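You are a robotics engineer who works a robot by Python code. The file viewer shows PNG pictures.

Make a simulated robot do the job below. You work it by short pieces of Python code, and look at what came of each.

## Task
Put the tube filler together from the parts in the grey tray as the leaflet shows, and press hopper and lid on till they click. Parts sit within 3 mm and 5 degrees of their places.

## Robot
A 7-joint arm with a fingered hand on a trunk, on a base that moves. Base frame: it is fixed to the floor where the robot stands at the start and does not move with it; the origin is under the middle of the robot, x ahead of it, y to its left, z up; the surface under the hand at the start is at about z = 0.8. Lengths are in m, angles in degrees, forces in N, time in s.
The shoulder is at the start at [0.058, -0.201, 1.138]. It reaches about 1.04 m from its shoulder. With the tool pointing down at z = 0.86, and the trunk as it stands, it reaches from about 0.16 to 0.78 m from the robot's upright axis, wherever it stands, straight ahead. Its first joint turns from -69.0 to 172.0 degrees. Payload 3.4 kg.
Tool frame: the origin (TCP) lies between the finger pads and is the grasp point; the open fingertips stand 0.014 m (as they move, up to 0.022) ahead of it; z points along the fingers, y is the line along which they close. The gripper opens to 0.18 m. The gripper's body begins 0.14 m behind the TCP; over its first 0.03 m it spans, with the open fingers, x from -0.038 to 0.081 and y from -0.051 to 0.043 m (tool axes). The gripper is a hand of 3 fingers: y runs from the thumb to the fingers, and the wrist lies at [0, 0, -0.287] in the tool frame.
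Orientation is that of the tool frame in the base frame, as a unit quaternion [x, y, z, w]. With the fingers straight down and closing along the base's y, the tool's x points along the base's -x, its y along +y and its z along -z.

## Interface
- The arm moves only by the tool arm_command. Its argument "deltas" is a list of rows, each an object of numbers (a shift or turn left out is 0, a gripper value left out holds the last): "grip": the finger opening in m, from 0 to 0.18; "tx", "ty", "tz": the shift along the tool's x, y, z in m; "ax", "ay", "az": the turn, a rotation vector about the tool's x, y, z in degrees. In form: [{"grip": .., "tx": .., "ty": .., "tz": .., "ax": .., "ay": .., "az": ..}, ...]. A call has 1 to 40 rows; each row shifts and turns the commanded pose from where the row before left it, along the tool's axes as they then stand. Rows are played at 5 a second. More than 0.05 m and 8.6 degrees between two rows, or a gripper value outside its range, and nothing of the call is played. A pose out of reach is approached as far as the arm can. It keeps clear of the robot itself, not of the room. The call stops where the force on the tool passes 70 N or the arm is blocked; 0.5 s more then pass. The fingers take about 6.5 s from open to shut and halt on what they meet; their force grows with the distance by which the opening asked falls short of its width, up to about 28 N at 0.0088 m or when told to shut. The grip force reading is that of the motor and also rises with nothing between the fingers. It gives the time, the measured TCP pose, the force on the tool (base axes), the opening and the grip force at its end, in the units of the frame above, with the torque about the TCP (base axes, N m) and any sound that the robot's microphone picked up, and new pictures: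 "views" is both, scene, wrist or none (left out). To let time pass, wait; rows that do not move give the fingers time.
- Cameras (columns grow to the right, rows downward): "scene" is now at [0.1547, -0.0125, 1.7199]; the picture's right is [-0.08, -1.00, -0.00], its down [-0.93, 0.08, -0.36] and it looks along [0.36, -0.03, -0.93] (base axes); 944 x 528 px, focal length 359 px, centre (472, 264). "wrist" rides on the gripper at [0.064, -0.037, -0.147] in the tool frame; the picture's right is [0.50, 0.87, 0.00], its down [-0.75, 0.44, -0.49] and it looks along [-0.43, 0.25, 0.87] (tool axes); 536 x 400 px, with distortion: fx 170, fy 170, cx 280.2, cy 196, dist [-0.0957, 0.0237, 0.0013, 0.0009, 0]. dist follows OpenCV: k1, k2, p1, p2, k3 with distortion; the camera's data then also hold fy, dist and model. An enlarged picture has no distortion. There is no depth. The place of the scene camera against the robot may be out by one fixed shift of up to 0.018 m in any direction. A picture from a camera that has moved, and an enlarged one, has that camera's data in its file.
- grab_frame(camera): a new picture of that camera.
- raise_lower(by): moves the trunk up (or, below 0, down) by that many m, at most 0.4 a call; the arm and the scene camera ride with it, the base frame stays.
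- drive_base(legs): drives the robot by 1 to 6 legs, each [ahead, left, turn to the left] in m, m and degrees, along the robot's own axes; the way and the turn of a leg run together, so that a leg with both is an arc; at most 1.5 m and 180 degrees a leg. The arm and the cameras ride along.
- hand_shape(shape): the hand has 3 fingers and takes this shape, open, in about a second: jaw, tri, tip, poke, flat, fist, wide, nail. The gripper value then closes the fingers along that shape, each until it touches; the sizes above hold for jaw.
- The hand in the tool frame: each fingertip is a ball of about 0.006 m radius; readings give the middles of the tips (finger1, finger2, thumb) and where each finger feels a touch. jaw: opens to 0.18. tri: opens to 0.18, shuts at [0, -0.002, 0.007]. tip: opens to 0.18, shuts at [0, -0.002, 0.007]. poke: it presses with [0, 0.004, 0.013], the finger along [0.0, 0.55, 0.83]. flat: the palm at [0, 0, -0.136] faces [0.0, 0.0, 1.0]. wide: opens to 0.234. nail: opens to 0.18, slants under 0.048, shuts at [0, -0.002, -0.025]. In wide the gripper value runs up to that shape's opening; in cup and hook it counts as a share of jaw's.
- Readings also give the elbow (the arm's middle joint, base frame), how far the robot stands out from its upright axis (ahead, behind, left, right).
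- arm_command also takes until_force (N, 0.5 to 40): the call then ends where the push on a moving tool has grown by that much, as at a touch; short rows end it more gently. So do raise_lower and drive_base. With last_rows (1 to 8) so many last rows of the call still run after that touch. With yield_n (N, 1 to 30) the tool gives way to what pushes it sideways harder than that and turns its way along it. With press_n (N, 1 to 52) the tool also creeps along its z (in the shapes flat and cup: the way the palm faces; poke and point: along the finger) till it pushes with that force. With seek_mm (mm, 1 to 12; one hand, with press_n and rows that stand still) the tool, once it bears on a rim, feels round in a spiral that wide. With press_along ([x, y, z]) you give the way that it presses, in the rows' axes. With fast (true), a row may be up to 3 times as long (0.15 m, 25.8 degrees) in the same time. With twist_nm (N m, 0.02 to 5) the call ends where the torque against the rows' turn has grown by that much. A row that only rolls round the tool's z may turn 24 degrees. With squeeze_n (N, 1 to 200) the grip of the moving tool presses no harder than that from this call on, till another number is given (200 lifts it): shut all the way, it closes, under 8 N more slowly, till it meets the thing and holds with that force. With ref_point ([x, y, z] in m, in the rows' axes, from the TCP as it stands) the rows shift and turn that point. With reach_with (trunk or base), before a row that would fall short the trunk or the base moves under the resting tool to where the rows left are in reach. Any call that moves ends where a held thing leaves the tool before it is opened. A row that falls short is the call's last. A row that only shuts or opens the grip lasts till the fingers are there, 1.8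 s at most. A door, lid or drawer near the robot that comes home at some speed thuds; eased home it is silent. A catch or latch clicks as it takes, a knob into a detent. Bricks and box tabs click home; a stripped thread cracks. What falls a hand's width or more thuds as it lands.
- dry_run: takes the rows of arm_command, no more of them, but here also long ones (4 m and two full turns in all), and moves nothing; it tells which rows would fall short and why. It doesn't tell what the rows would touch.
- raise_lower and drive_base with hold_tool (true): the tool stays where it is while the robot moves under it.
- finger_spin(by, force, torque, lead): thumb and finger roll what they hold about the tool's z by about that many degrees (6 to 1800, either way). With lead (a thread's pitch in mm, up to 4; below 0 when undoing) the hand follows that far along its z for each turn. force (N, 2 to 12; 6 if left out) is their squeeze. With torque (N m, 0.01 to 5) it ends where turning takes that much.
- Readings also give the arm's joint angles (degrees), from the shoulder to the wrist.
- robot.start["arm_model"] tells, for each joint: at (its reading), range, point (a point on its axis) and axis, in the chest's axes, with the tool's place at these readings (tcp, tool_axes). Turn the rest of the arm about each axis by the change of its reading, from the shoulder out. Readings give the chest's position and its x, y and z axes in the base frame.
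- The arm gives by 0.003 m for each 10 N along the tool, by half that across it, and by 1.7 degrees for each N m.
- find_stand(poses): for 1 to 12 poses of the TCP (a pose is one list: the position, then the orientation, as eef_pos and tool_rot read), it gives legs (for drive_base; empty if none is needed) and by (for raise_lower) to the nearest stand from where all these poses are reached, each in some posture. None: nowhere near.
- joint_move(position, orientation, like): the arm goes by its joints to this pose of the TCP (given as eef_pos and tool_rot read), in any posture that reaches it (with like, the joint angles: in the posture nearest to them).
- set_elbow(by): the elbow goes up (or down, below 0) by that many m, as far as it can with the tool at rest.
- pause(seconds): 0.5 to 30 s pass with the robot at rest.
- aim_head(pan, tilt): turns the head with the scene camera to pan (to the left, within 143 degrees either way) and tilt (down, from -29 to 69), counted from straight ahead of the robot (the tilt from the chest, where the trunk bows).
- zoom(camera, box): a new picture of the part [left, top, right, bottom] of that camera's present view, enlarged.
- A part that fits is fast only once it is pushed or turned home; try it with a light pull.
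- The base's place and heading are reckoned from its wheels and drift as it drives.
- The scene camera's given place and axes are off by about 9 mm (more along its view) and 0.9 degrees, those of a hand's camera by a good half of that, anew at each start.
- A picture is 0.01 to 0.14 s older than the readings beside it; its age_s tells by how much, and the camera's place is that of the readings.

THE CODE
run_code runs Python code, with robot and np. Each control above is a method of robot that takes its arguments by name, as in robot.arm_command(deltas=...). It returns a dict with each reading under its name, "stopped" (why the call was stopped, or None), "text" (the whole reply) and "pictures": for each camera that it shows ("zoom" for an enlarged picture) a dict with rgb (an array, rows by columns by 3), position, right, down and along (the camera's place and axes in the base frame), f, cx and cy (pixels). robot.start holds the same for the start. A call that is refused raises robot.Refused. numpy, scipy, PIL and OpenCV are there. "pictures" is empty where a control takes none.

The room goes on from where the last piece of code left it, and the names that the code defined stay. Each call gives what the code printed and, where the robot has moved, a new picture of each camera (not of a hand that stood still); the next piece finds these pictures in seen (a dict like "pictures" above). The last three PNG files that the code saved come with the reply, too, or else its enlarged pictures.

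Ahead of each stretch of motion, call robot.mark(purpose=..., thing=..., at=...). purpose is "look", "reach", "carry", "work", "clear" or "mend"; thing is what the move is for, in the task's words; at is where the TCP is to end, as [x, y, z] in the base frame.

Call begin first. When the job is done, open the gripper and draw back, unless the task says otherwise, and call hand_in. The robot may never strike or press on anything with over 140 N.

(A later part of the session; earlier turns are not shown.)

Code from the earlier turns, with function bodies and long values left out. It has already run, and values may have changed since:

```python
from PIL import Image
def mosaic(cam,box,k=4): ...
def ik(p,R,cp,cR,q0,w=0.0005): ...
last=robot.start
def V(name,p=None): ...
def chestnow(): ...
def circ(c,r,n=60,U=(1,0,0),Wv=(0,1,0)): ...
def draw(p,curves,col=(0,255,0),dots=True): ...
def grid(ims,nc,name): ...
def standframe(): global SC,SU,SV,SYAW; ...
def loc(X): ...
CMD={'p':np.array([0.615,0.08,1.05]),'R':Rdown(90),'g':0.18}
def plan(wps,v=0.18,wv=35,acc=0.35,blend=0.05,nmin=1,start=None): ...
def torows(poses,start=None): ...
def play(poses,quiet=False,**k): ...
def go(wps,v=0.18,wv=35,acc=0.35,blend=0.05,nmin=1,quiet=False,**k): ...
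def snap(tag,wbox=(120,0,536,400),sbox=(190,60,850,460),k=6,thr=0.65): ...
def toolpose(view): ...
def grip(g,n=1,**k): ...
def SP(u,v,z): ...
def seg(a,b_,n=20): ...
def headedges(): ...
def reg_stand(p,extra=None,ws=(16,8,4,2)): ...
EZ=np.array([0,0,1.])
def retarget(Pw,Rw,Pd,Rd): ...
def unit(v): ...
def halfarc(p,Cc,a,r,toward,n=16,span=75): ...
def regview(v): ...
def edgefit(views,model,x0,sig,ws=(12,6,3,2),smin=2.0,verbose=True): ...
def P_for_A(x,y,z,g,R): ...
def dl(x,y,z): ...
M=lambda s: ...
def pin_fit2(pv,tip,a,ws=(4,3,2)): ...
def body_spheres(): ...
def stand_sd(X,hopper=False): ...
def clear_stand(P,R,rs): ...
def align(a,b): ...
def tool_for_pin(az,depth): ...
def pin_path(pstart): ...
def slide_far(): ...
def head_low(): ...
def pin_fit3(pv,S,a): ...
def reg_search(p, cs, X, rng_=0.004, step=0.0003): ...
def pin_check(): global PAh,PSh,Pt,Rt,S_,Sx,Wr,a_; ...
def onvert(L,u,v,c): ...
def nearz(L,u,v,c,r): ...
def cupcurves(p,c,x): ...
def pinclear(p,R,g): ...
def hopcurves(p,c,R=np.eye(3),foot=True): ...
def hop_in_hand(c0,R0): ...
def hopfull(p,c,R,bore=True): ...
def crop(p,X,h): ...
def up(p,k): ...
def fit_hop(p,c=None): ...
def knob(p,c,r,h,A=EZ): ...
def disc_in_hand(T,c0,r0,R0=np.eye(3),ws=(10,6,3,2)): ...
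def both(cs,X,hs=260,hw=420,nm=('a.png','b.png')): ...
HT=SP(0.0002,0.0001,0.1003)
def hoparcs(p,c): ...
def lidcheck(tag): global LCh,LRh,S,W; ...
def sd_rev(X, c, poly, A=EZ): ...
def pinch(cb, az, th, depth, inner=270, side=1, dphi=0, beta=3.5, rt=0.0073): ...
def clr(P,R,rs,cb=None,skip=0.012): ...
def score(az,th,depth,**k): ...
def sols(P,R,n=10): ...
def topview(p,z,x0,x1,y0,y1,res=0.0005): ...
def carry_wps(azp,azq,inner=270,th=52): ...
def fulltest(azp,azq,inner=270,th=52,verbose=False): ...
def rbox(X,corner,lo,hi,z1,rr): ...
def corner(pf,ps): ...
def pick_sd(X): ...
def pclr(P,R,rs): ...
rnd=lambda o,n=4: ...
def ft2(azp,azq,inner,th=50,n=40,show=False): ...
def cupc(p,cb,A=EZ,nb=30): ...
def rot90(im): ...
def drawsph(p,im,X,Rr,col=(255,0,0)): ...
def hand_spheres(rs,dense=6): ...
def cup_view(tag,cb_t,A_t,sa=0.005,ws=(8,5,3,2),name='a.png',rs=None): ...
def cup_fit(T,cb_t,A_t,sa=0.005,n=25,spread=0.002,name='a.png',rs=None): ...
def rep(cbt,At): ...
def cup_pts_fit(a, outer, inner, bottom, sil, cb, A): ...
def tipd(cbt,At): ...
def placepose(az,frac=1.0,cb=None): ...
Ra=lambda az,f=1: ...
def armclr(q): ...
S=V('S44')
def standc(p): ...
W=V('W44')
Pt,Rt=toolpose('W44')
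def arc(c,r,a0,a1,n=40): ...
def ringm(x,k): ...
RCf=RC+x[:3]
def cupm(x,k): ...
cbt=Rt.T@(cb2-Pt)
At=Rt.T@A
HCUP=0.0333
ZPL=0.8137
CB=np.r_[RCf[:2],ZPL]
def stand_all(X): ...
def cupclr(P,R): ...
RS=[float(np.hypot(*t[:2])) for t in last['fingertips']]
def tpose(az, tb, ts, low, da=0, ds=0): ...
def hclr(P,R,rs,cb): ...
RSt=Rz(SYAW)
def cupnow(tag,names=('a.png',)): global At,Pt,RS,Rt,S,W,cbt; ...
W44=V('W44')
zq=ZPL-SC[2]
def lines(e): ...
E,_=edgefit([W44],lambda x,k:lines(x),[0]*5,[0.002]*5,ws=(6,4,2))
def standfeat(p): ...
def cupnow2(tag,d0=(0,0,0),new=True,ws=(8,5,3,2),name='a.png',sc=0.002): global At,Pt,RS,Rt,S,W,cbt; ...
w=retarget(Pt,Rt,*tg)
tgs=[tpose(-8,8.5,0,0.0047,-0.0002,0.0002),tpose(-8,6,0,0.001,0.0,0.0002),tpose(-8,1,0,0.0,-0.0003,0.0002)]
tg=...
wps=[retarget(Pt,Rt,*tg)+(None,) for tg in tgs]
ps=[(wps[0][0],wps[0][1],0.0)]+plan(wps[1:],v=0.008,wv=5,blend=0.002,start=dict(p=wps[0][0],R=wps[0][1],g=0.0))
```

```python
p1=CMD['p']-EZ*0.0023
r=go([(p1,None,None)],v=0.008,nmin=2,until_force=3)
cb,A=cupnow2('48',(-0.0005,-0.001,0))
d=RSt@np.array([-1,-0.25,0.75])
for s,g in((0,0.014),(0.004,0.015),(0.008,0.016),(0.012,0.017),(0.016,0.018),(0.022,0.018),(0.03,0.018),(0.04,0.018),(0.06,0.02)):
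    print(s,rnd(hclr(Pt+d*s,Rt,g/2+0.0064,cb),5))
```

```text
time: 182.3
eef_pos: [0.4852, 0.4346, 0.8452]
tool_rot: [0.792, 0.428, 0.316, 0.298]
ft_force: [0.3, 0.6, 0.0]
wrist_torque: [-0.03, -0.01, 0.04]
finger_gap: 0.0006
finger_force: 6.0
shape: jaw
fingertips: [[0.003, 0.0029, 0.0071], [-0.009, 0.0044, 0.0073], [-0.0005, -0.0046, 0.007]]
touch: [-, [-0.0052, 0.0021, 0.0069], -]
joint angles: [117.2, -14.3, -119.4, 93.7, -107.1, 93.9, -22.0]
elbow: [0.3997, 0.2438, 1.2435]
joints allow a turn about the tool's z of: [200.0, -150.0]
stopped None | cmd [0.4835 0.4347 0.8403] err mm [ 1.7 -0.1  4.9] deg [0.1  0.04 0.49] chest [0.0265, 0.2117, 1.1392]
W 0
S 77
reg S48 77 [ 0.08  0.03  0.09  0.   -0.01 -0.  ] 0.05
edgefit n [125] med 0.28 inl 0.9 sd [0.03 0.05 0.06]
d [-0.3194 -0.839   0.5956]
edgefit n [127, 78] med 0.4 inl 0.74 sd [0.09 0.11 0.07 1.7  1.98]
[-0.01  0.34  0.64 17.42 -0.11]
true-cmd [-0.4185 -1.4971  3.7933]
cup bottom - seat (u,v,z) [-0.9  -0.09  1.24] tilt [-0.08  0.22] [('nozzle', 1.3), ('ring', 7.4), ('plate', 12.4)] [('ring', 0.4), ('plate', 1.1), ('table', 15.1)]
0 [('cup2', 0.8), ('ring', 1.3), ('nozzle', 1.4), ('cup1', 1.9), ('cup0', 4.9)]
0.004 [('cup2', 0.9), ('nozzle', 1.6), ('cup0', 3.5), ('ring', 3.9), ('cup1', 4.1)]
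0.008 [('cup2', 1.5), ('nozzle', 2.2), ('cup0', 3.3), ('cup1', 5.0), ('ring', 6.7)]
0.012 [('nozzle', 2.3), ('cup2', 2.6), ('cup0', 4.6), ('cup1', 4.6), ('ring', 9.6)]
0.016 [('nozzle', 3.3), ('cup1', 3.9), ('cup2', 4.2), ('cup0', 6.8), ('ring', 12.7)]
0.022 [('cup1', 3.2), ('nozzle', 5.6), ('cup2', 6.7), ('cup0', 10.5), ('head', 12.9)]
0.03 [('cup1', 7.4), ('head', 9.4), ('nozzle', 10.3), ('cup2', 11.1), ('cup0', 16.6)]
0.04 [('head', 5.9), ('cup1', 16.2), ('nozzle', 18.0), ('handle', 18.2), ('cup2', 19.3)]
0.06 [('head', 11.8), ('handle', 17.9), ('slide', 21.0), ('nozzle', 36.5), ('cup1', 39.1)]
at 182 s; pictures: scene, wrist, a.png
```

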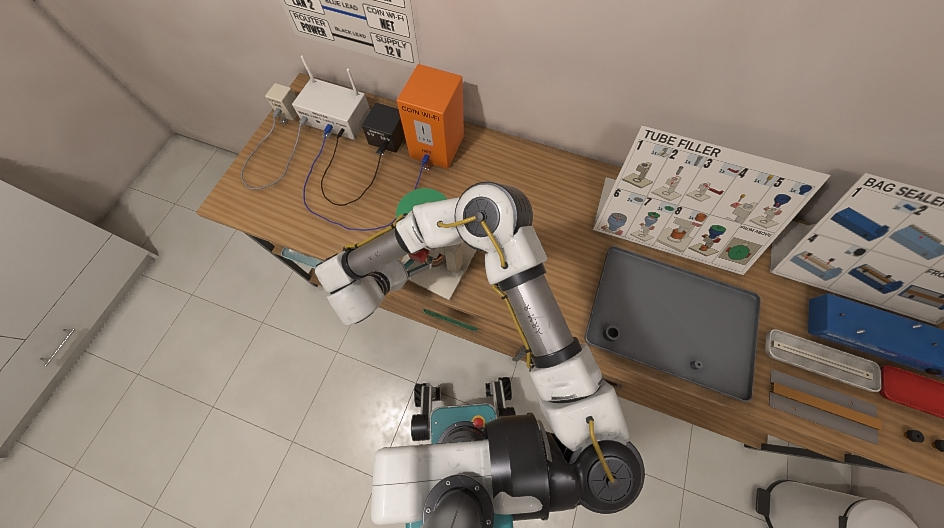

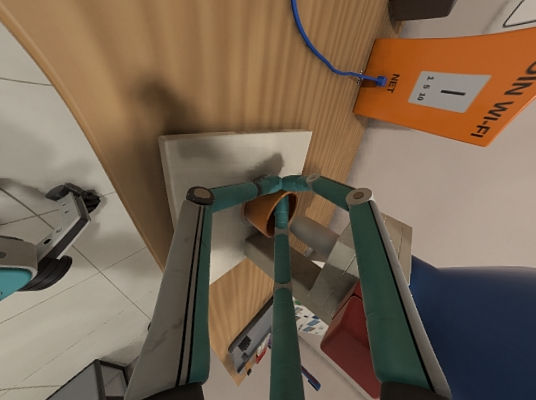

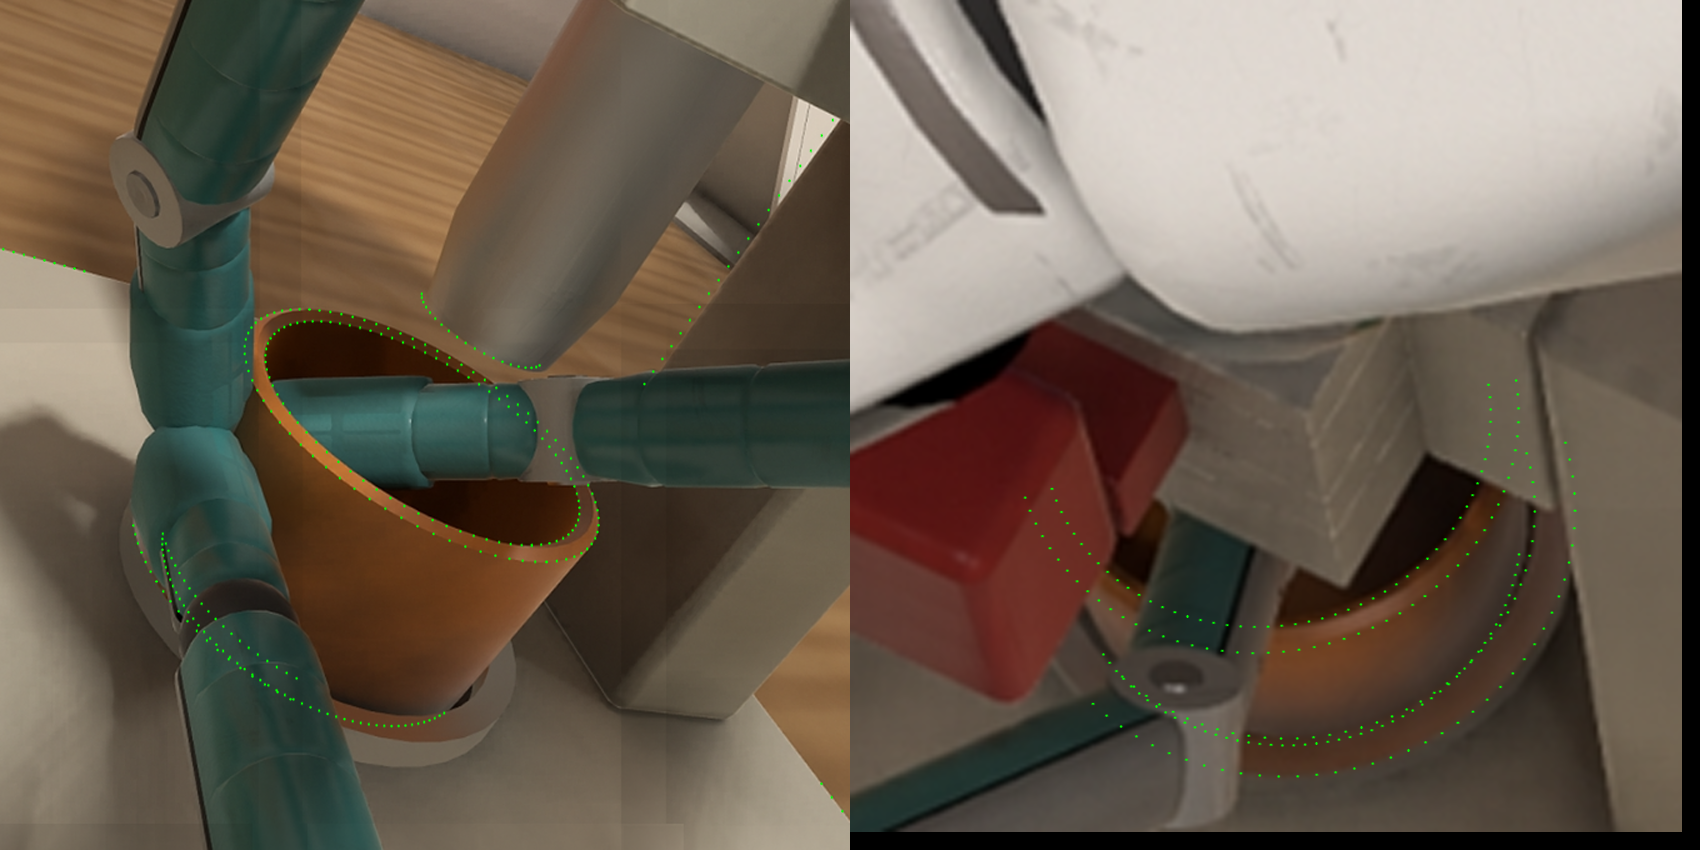

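```python
p0=CMD['p'].copy();o=lambda *a:RSt@np.array(a)*1e-3
wps=[(p0+o(-9,-0.6,5.5),None,0.017),(p0+o(-22,-4.5,18),None,0.018),(p0+o(-50,-1,29),None,0.02)]
ps=plan(wps,v=0.025,blend=0.006,start=dict(p=p0,R=CMD['R'],g=0.014));print(robot.dry_run(deltas=torows(ps))['text'])
for p,R,g in ps: print(np.round(RSt.T@(p-p0)*1000),rnd(hclr(Pt+p-p0,Rt,g/2+0.0064,cb),4))
robot.mark(purpose='clear',thing='cup',at=list(wps[-1][0]))
r=grip(0.014)
if abs(r['finger_gap']-0.014)<0.003 and np.linalg.norm(r['ft_force'])<2.5:
    r=play(ps,until_force=3)
Wf=mosaic('wrist',[190,100,400,270],6);Image.fromarray(rot90(Wf['rgb'])).save('a.png')
```

```text
every row is in reach
fingertips at the last pose, as now bent (base frame): [[0.444, 0.445, 0.87], [0.439, 0.434, 0.868], [0.439, 0.446, 0.864]]
[-3. -0.  2.] [('cup2', 1.5), ('nozzle', 1.8), ('ring', 3.1), ('cup1', 3.3)]
[-7. -1.  5.] [('nozzle', 2.6), ('cup2', 2.7), ('cup1', 4.0), ('cup0', 4.4)]
[-11.  -1.   7.] [('nozzle', 2.8), ('cup1', 3.7), ('cup2', 3.7), ('cup0', 5.1)]
[-14.  -2.  10.] [('nozzle', 3.0), ('cup1', 3.1), ('cup2', 4.5), ('cup0', 6.5)]
[-17.  -3.  14.] [('cup1', 3.1), ('nozzle', 3.7), ('cup2', 5.5), ('cup0', 8.6)]
[-21.  -4.  17.] [('cup1', 3.4), ('nozzle', 5.0), ('cup2', 7.1), ('cup0', 11.2)]
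[-25.  -4.  19.] [('cup1', 4.2), ('nozzle', 7.4), ('cup2', 9.7), ('head', 13.6)]
[-29.  -4.  21.] [('cup1', 5.7), ('nozzle', 10.8), ('cup2', 13.1), ('head', 13.7)]
[-33.  -3.  22.] [('cup1', 7.6), ('head', 13.9), ('nozzle', 14.5), ('cup2', 16.8)]
[-38.  -3.  24.] [('cup1', 10.5), ('head', 14.3), ('nozzle', 18.3), ('handle', 18.5)]
[-42.  -2.  26.] [('cup1', 14.0), ('head', 15.1), ('handle', 19.6), ('nozzle', 22.0)]
[-46.  -1.  28.] [('head', 16.1), ('cup1', 17.8), ('handle', 20.9), ('nozzle', 25.8)]
[-50.  -1.  29.] [('head', 17.3), ('cup1', 21.1), ('handle', 22.2), ('nozzle', 28.9)]
time: 183.0
eef_pos: [0.4854, 0.4341, 0.8428]
tool_rot: [0.792, 0.428, 0.316, 0.298]
ft_force: [0.0, -0.2, 0.2]
mean force: [0.28, -0.28, 0.88]
wrist_torque: [0.0, 0.0, -0.01]
finger_gap: 0.0131
finger_force: 0.1
shape: jaw
fingertips: [[0.0112, 0.0072, 0.0073], [-0.0111, 0.0055, 0.0086], [0.0, -0.0124, 0.0069]]
joint angles: [117.1, -14.3, -119.5, 93.7, -107.1, 93.8, -22.0]
elbow: [0.3997, 0.2438, 1.2435]
joints allow a turn about the tool's z of: [200.0, -150.0]
stopped None | cmd [0.4835 0.4347 0.8403] err mm [ 1.9 -0.6  2.5] deg [0.1  0.04 0.49] chest [0.0265, 0.2117, 1.1392]
time: 186.1
eef_pos: [0.435, 0.444, 0.8707]
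tool_rot: [0.792, 0.428, 0.316, 0.298]
ft_force: [0.4, -0.4, 0.2]
wrist_torque: [-0.01, 0.0, -0.04]
finger_gap: 0.0192
finger_force: 0.0
shape: jaw
fingertips: [[0.0137, 0.0078, 0.0064], [-0.0156, 0.0082, 0.0076], [0.0003, -0.0158, 0.0068]]
joint angles: [119.5, -17.6, -114.8, 95.4, -103.1, 98.4, -19.5]
elbow: [0.3791, 0.2644, 1.2598]
joints allow a turn about the tool's z of: [190.0, -150.0]
stopped None | cmd [0.4346 0.4454 0.8693] err mm [ 0.4 -1.4  1.4] deg [0.1  0.04 0.49] chest [0.0262, 0.2119, 1.1392]
at 186 s; pictures: scene, wrist, a.png
```

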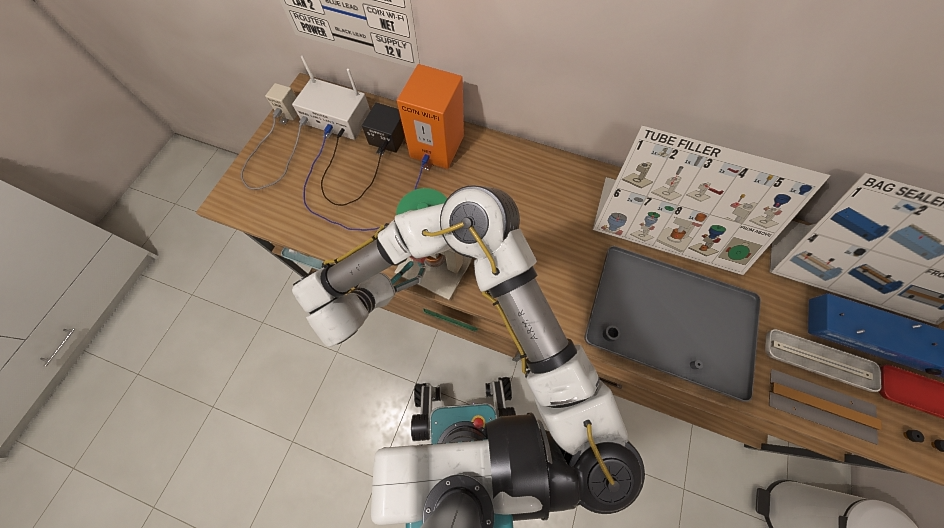

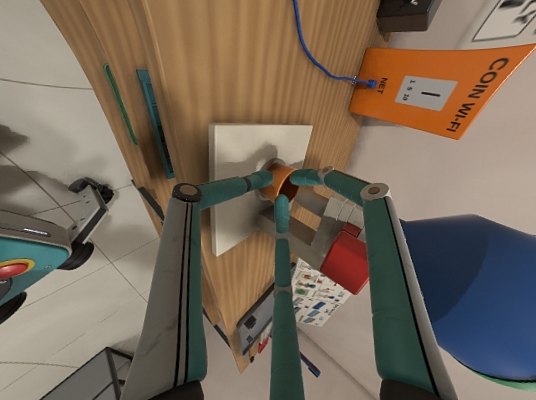

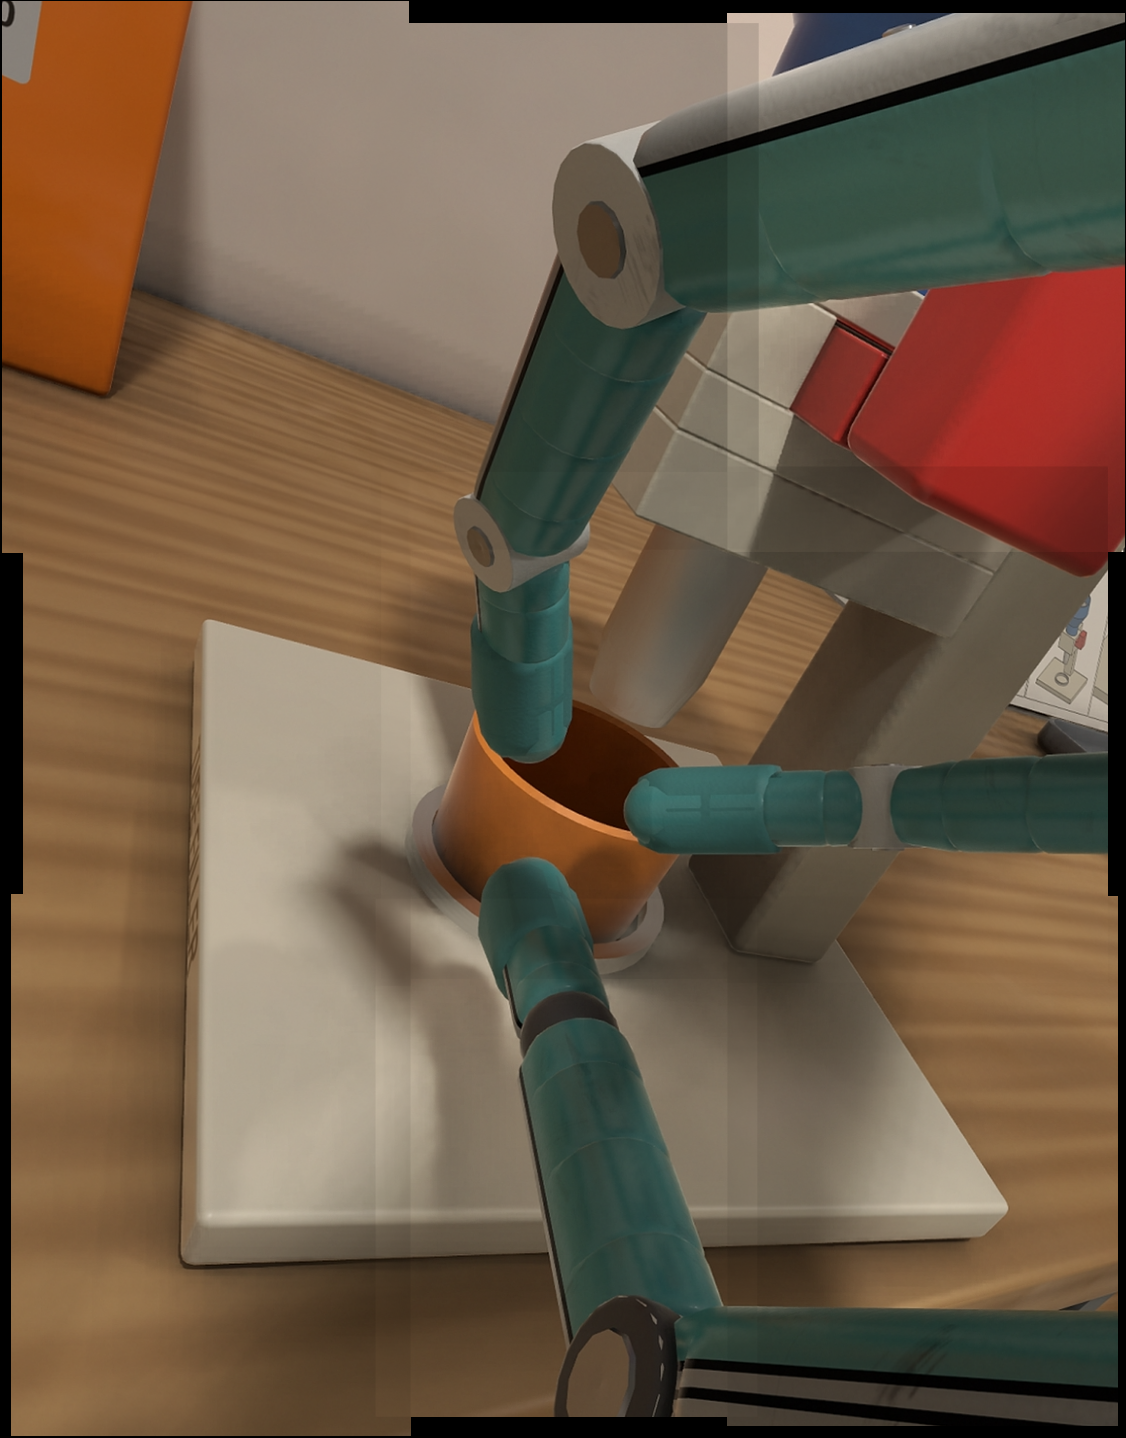

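```python
snap('49',wbox=(160,100,430,290));regview('S49');regview('W49');Pt,Rt=toolpose('W49')
cbt=Rt.T@(CB-SU*0.001-Pt);At=Rt.T@EZ
cb,A=cupnow2('49',new=False)
p0=CMD['p'].copy();cp,cR=chestnow();q=np.array(last['joint angles'],float)
R0_=CMD['R'];Rb2=pinch(CB,10,38,0.008,inner=150)[1];Rb1=pinch(CB,0,48,0.008,inner=150)[1]
wps=[(p0-SU*0.05+EZ*0.008,None,0.025),(np.array([0.36,0.31,0.885]),Rb1,0.04),(np.array([0.50,0.10,0.92]),Rb2,0.08)]
ps=plan(wps,v=0.16,acc=0.25,blend=0.07);print(len(ps),robot.dry_run(deltas=torows(ps))['text'])
for p,R,g in ps:
    q,e,ea,pts=ik(p,R,cp,cR,q);print(np.round(p,3),np.round(q),rnd(hclr(p,R,g/2+0.0064,cb),3),armclr(q)[0][0])
```

```text
W 28
S 77
reg S49 77 [-0.01  0.1   0.07  0.   -0.    0.  ] 0.05
reg W49 28 [-0.1   0.42  0.4  -0.08 -0.01 -0.06] 0.13
edgefit n [167] med 0.31 inl 0.94 sd [0.08 0.06 0.07]
d [ 0.4975 -0.4911 -0.0385]
edgefit n [81, 114] med 0.4 inl 0.76 sd [0.11 0.1  0.09 3.54 2.74]
[ 1.12  0.56  0.77 14.27 12.64]
true-cmd [ 0.2139 -2.302   1.1441]
cup bottom - seat (u,v,z) [ 0.19 -0.08  0.74] tilt [0.63 0.9 ] [('head', 17.9), ('handle', 23.6), ('nozzle', 28.2)] [('plate', 0.2), ('ring', 1.0), ('table', 14.2)]
18 would fall short: row 12, 13, 14, 15, 16, 17 (row 12: joint 4 at its end (1 is at the shoulder); short by 0.016 m and 1.0 degrees; the last pose is in reach with the trunk moved by 0.05 m; with reach_with the robot looks for a place from which the rows are in reach)
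fingertips at the last pose, as now bent (base frame): [[0.516, 0.11, 0.925], [0.51, 0.083, 0.917], [0.494, 0.105, 0.908]]
[0.43  0.447 0.87 ] [ 119.  -18. -115.   96. -103.   99.  -19.] [('head', 22.2), ('cup1', 23.8), ('handle', 27.6)] ('hopper', 149.8)
[0.417 0.45  0.872] [ 119.  -19. -114.   96. -102.  100.  -18.] [('head', 29.9), ('plate', 31.1), ('handle', 35.2)] ('hopper', 157.9)
[0.396 0.452 0.876] [ 120.  -21. -113.   96. -101.  101.  -16.] [('plate', 34.5), ('handle', 39.4), ('head', 43.5)] ('hopper', 169.2)
[0.382 0.435 0.878] [ 120.  -19. -111.  101. -100.  101.  -13.] [('handle', 30.1), ('plate', 39.7), ('slide', 48.7)] ('hopper', 176.4)
[0.377 0.405 0.88 ] [ 121.  -16. -111.  109. -101.  101.   -9.] [('handle', 21.5), ('plate', 40.3), ('slide', 42.5)] ('hopper', 180.5)
[0.371 0.375 0.882] [ 122.  -13. -111.  117. -102.  100.   -5.] [('handle', 18.5), ('slide', 39.8), ('plate', 40.8)] ('hopper', 187.1)
[0.369 0.345 0.884] [ 123.  -10. -111.  124. -103.  100.   -2.] [('handle', 30.5), ('plate', 40.7), ('head', 44.8)] ('hopper', 195.4)
[0.372 0.316 0.886] [ 124.   -6. -111.  130. -105.   99.   -0.] [('plate', 40.8), ('column', 43.0), ('handle', 52.2)] ('hopper', 205.1)
[0.38  0.289 0.889] [ 125.   -1. -112.  135. -106.   98.   -0.] [('column', 40.7), ('plate', 50.3), ('table', 55.7)] ('hopper', 217.2)
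[0.392 0.262 0.893] [ 127.    5. -113.  140. -108.   95.   -3.] [('column', 43.0), ('table', 58.1), ('plate', 66.4)] ('hopper', 231.9)
[0.409 0.236 0.897] [ 129.   12. -115.  143. -111.   92.   -7.] [('column', 54.8), ('table', 61.0), ('plate', 84.2)] ('hopper', 230.2)
[0.426 0.211 0.902] [ 152.    2. -133.  144. -108.   63.   -3.] [('table', 64.0), ('column', 73.6), ('hopper', 102.8)] ('hopper', 223.1)
[0.443 0.185 0.906] [ 155.    8. -139.  144. -110.   57.  -10.] [('table', 67.2), ('column', 93.2), ('hopper', 119.3)] ('hopper', 219.5)
[0.46 0.16 0.91] [ 155.   22. -143.  144. -112.   59.  -24.] [('table', 70.4), ('column', 116.0), ('hopper', 135.4)] ('hopper', 227.3)
[0.477 0.135 0.914] [ 156.   35. -146.  144. -113.   60.  -38.] [('table', 73.7), ('column', 141.0), ('hopper', 147.3)] ('hopper', 246.3)
[0.49  0.115 0.917] [ 157.   47. -147.  144. -114.   63.  -49.] [('table', 76.3), ('column', 155.0), ('hopper', 158.9)] ('hopper', 265.8)
[0.497 0.104 0.919] [ 158.   55. -147.  144. -114.   65.  -56.] [('table', 77.9), ('column', 163.6), ('hopper', 166.8)] ('hopper', 278.3)
[0.5  0.1  0.92] [ 158.   57. -147.  144. -114.   66.  -59.] [('table', 78.4), ('column', 166.7), ('hopper', 169.5)] ('hopper', 282.4)
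at 186 s; pictures: scene, wrist, a.png
```

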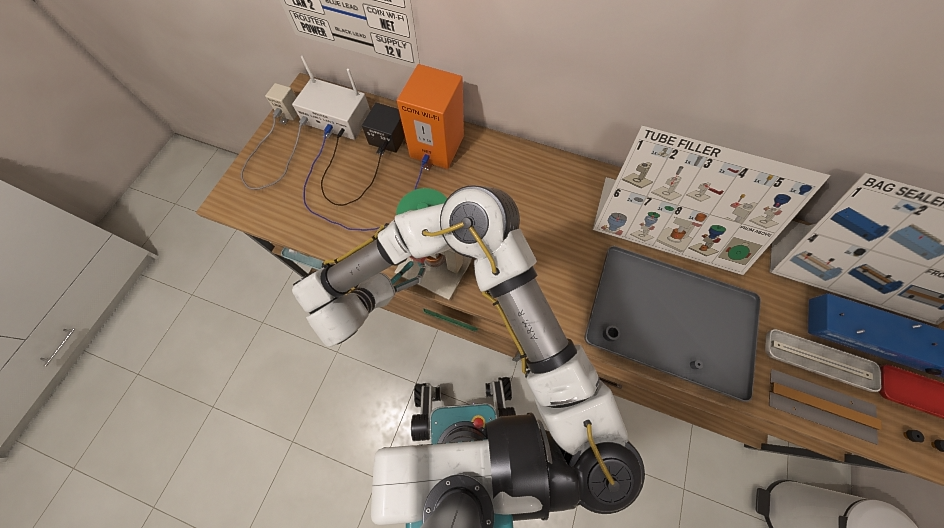

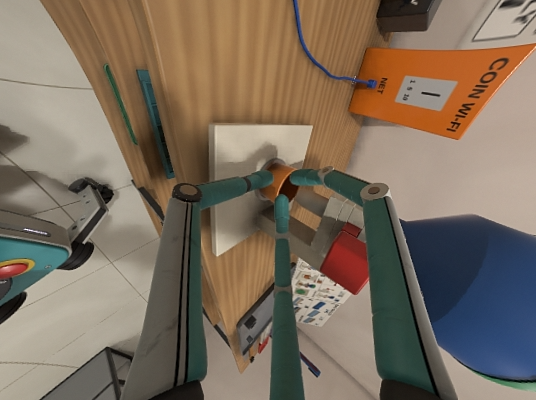

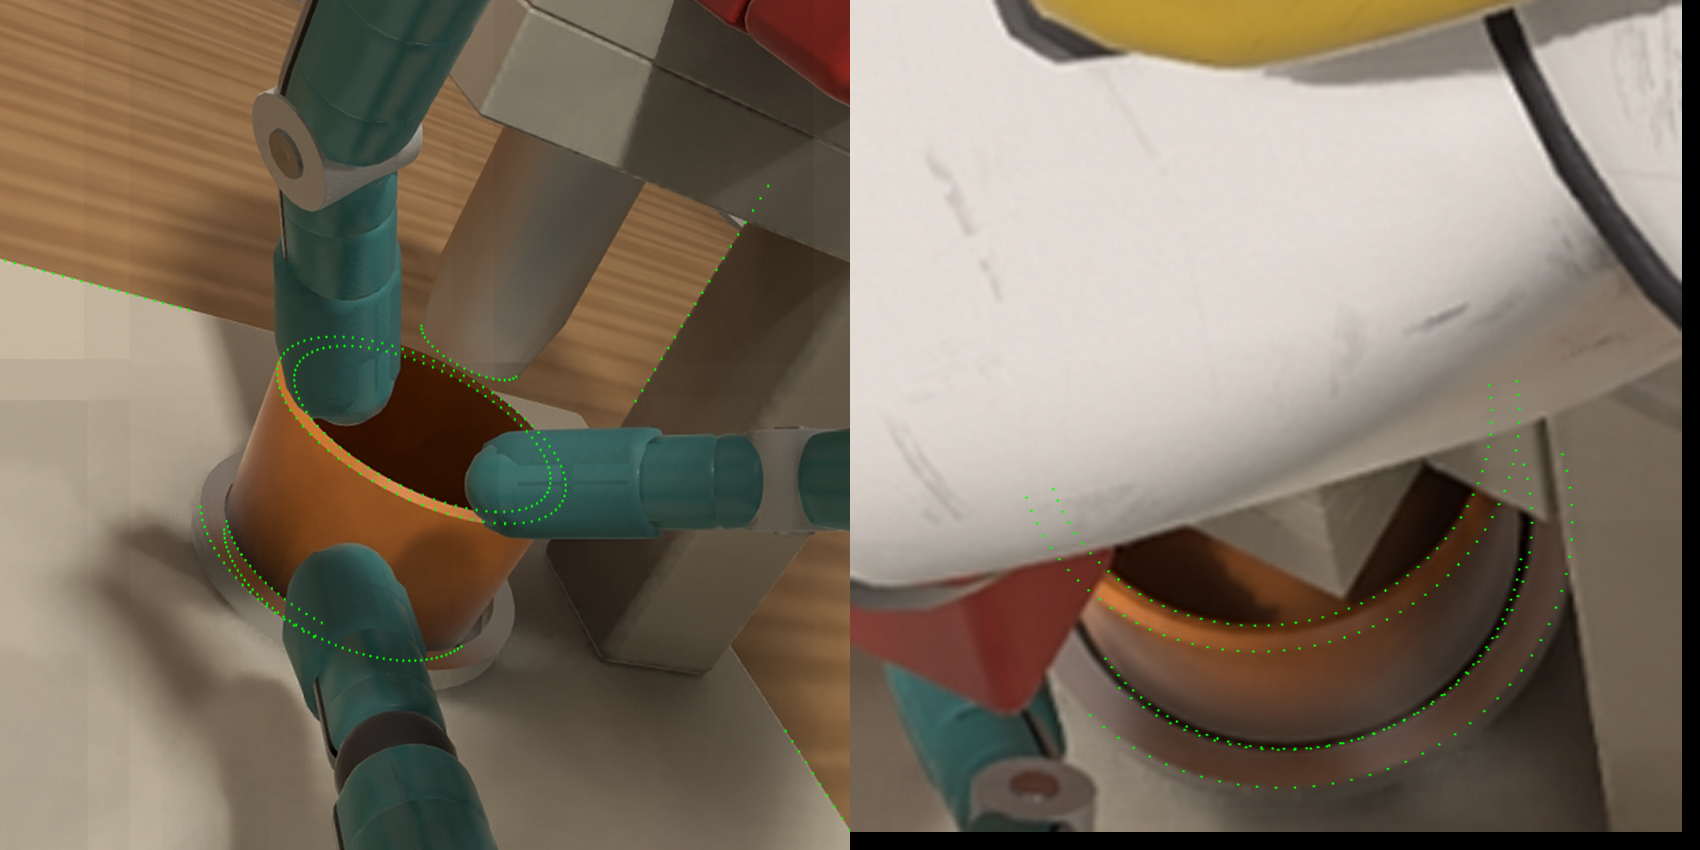

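```python
q=np.array(last['joint angles'],float)
Rb1=pinch(CB,-6,51,0.008,inner=150,beta=7)[1];Rb2=pinch(CB,-14,45,0.008,inner=150)[1]
wps=[(p0-SU*0.055,None,0.022),(np.array([0.362,0.325,0.87]),Rb1,0.03),(np.array([0.585,0.10,0.90]),Rb2,0.08)]
ps=plan(wps,v=0.15,acc=0.25,blend=0.07);t=robot.dry_run(deltas=torows(ps))['text'];print(len(ps),t)
mn=99
for p,R,g in ps:
    q,e,ea,pts=ik(p,R,cp,cR,q);h=rnd(hclr(p,R,g/2+0.0064,cb),2);mn=min(mn,h[0][1]);print(np.round(p,3),np.round(q),h)
if t.startswith('every row') and mn>19:
    robot.mark(purpose='clear',thing='tube filler',at=list(wps[-1][0]))
    r=play(ps)
```

```text
20 every row is in reach
fingertips at the last pose, as now bent (base frame): [[0.603, 0.105, 0.907], [0.588, 0.082, 0.898], [0.584, 0.108, 0.887]]
[0.43  0.447 0.869] [ 119.  -18. -115.   96. -103.   99.  -19.] [('head', 22.8), ('cup1', 23.6)]
[0.415 0.45  0.869] [ 119.  -19. -114.   95. -102.  100.  -18.] [('plate', 28.5), ('head', 32.9)]
[0.393 0.453 0.869] [ 119.  -21. -113.   96. -101.  101.  -16.] [('plate', 29.9), ('table', 42.2)]
[0.379 0.438 0.869] [ 119.  -21. -112.   99. -100.  102.  -12.] [('plate', 34.2), ('handle', 39.3)]
[0.374 0.409 0.87 ] [ 120.  -19. -112.  106. -100.  102.   -8.] [('handle', 32.3), ('plate', 33.0)]
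[0.37 0.38 0.87] [ 120.  -17. -113.  112. -101.  102.   -4.] [('handle', 29.1), ('plate', 31.4)]
[0.371 0.352 0.87 ] [ 121.  -14. -113.  117. -101.  102.   -1.] [('plate', 28.9), ('handle', 31.3)]
[0.378 0.326 0.872] [ 121.  -11. -114.  122. -102.  102.    1.] [('plate', 27.7), ('column', 39.7)]
[0.389 0.302 0.874] [ 122.   -7. -115.  126. -103.  101.    2.] [('column', 29.2), ('plate', 31.4)]
[0.407 0.28  0.876] [ 123.   -3. -117.  129. -105.   99.    1.] [('column', 22.0), ('plate', 41.4)]
[0.428 0.258 0.879] [ 125.    2. -119.  131. -107.   97.   -1.] [('column', 29.0), ('table', 44.2)]
[0.449 0.237 0.882] [ 126.    7. -121.  132. -109.   95.   -3.] [('column', 41.3), ('table', 45.5)]
[0.47  0.216 0.885] [ 128.   13. -123.  134. -111.   93.   -6.] [('table', 46.9), ('column', 57.0)]
[0.491 0.195 0.887] [ 130.   18. -126.  134. -113.   90.  -10.] [('column', 44.7), ('table', 48.4)]
[0.512 0.174 0.89 ] [ 132.   23. -129.  134. -115.   88.  -14.] [('column', 42.8), ('table', 49.9)]
[0.533 0.153 0.893] [ 134.   28. -132.  134. -116.   85.  -18.] [('table', 51.4), ('column', 54.3)]
[0.554 0.132 0.896] [ 136.   33. -135.  133. -118.   82.  -23.] [('table', 53.0), ('column', 69.1)]
[0.571 0.114 0.898] [ 138.   37. -137.  131. -119.   80.  -27.] [('table', 54.3), ('column', 83.8)]
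[0.582 0.104 0.9  ] [ 139.   39. -138.  130. -119.   78.  -29.] [('table', 55.1), ('column', 94.5)]
[0.585 0.1   0.9  ] [ 140.   40. -139.  130. -119.   78.  -30.] [('table', 55.4), ('column', 98.3)]
time: 191.2
eef_pos: [0.5876, 0.1003, 0.9037]
tool_rot: [0.845, 0.373, 0.289, 0.251]
ft_force: [-0.4, 0.8, -0.3]
wrist_torque: [-0.01, -0.01, -0.01]
finger_gap: 0.0791
finger_force: 0.0
shape: jaw
fingertips: [[0.0409, 0.0235, 0.006], [-0.0399, 0.0229, 0.0073], [0.0, -0.0465, 0.0083]]
joint angles: [130.5, 46.4, -126.1, 130.1, -121.3, 87.4, -36.1]
elbow: [0.4157, -0.1486, 1.2774]
joints allow a turn about the tool's z of: [230.0, -140.0]
stopped None | cmd [0.585 0.1   0.9  ] err mm [2.6 0.3 3.7] deg [0.13 0.05 0.23] chest [0.0266, 0.2066, 1.1401]
at 191 s; pictures: scene, wrist
```

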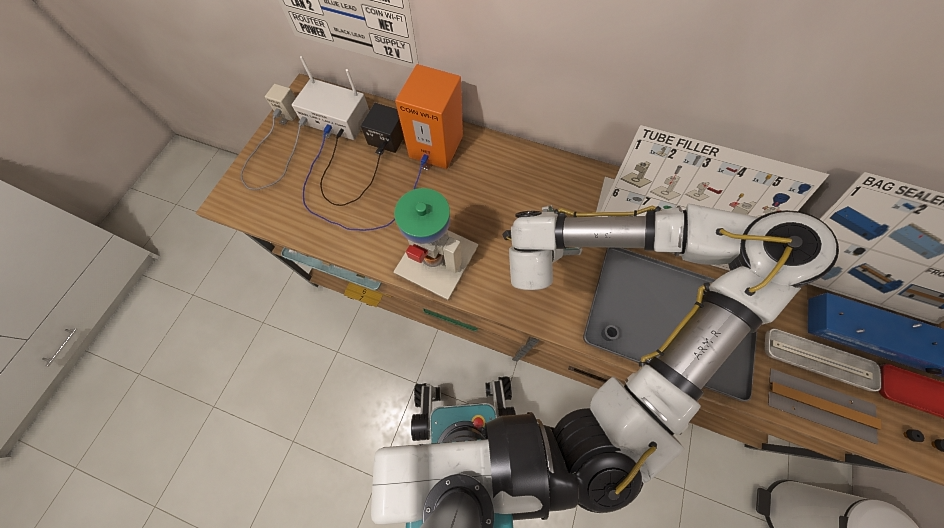

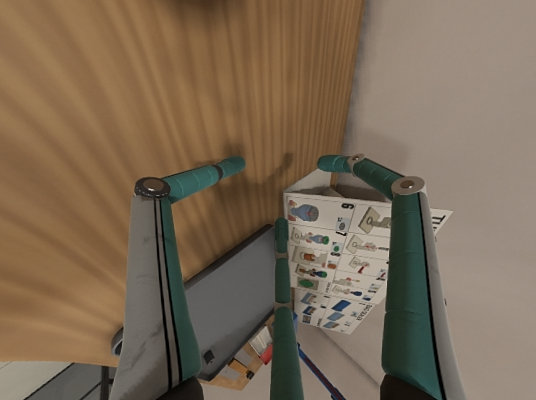

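```python
snap('50',wbox=None);regview('S50');S=V('S50');q_=reg_stand(S,ws=(4,3,2))
c=HT+[0,0,0.0035]
xv,_=edgefit([S],lambda x,k:[halfarc(S,c+x,EZ,0.0587,False,80,105)],[0,0,0],[0.0003,0.0003,0.003],ws=(5,3,2));print('lid',loc(c+xv))
hd=[seg(SP(-.0695,-.019,.0145),SP(-.0695,.019,.0145),14),seg(SP(-.047,-.019,.0145),SP(-.047,.019,.0145),14),seg(SP(-.0695,-.019,-.021),SP(-.0695,.019,-.021),14)]
for v in('S20','S30','S42','S50'):
    x,_=edgefit([V(v)],lambda x,k:[h+SU*x[0] for h in hd[1:]],[0],[0.002],ws=(4,3,2),verbose=False);print(v,'slide u',x*1000)
ims=[]
for v in('S20','S50'):
    a=up(crop(V(v),SP(0,0,0.0),330),1.3);ims.append(draw(a,hd+headedges()+([circ(c,0.0587,60),arc(CB+EZ*HCUP,0.028,140,280)] if v=='S50' else [])))
grid(ims,2,'a.png')
```

```text
S 38
reg S50 38 [ 0.09 -0.    0.01 -0.   -0.    0.  ] 0.07
edgefit n [61] med 0.44 inl 0.64 sd [0.4  0.27 0.96]
shift mm [0.12 0.39 0.11]
edgefit n [80] med 0.18 inl 1.0 sd [0.25 0.15 0.41]
lid [  0.1   0.  103.7]
S20 slide u [0.7031]
S30 slide u [0.8897]
S42 slide u [0.7289]
S50 slide u [0.7121]
at 191 s; pictures: a.png
```

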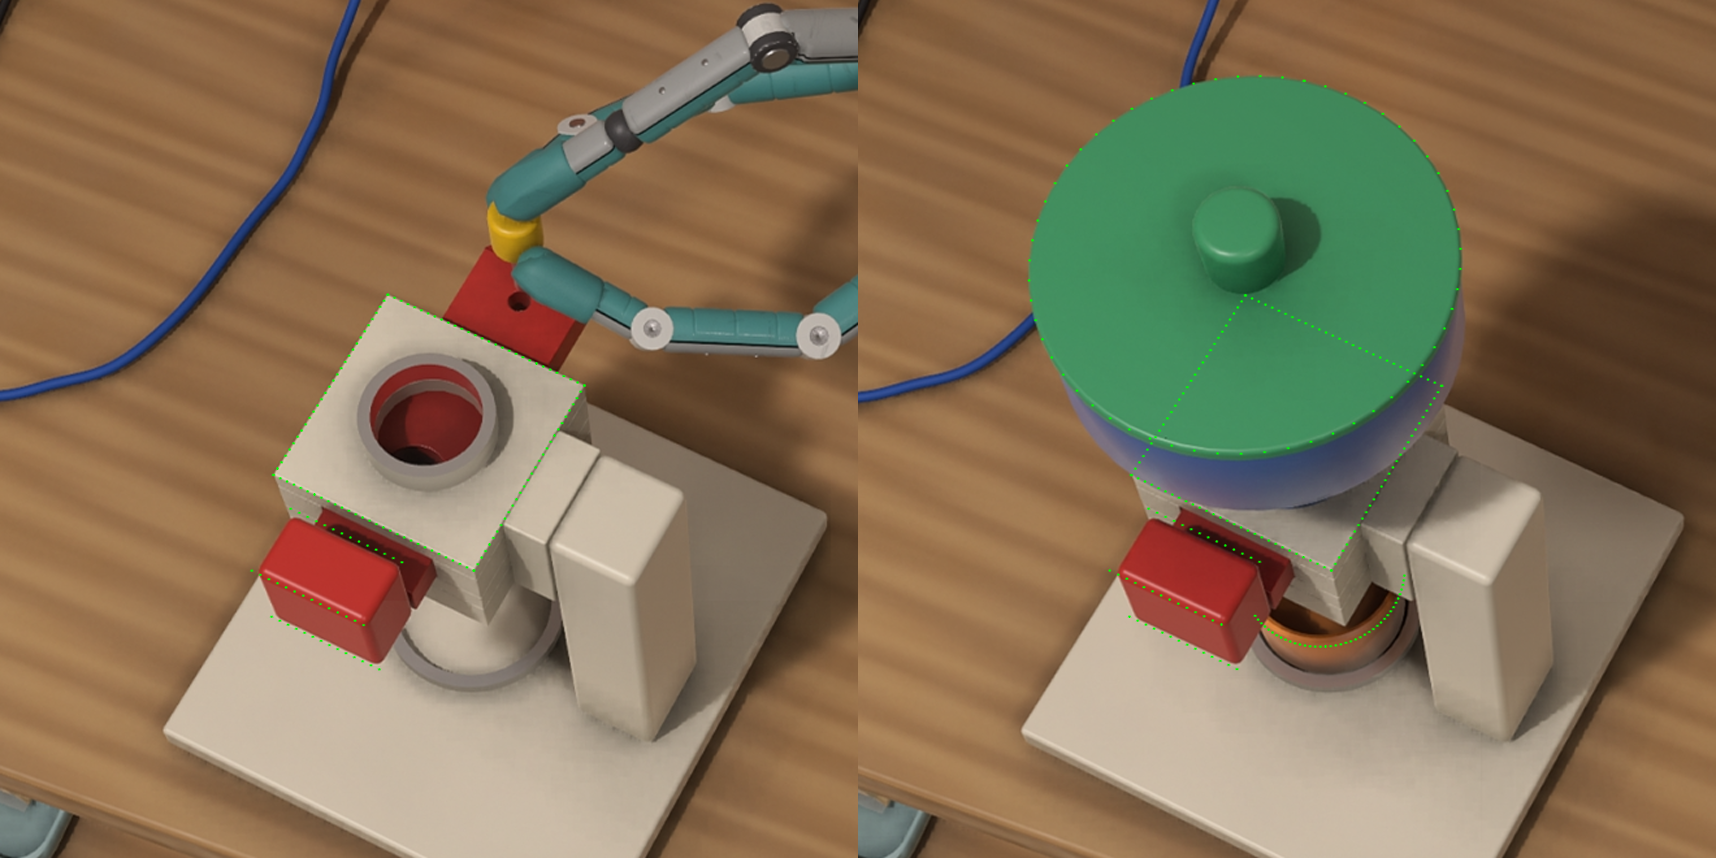

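Request:
hand_in()

```text
Handed in.
```

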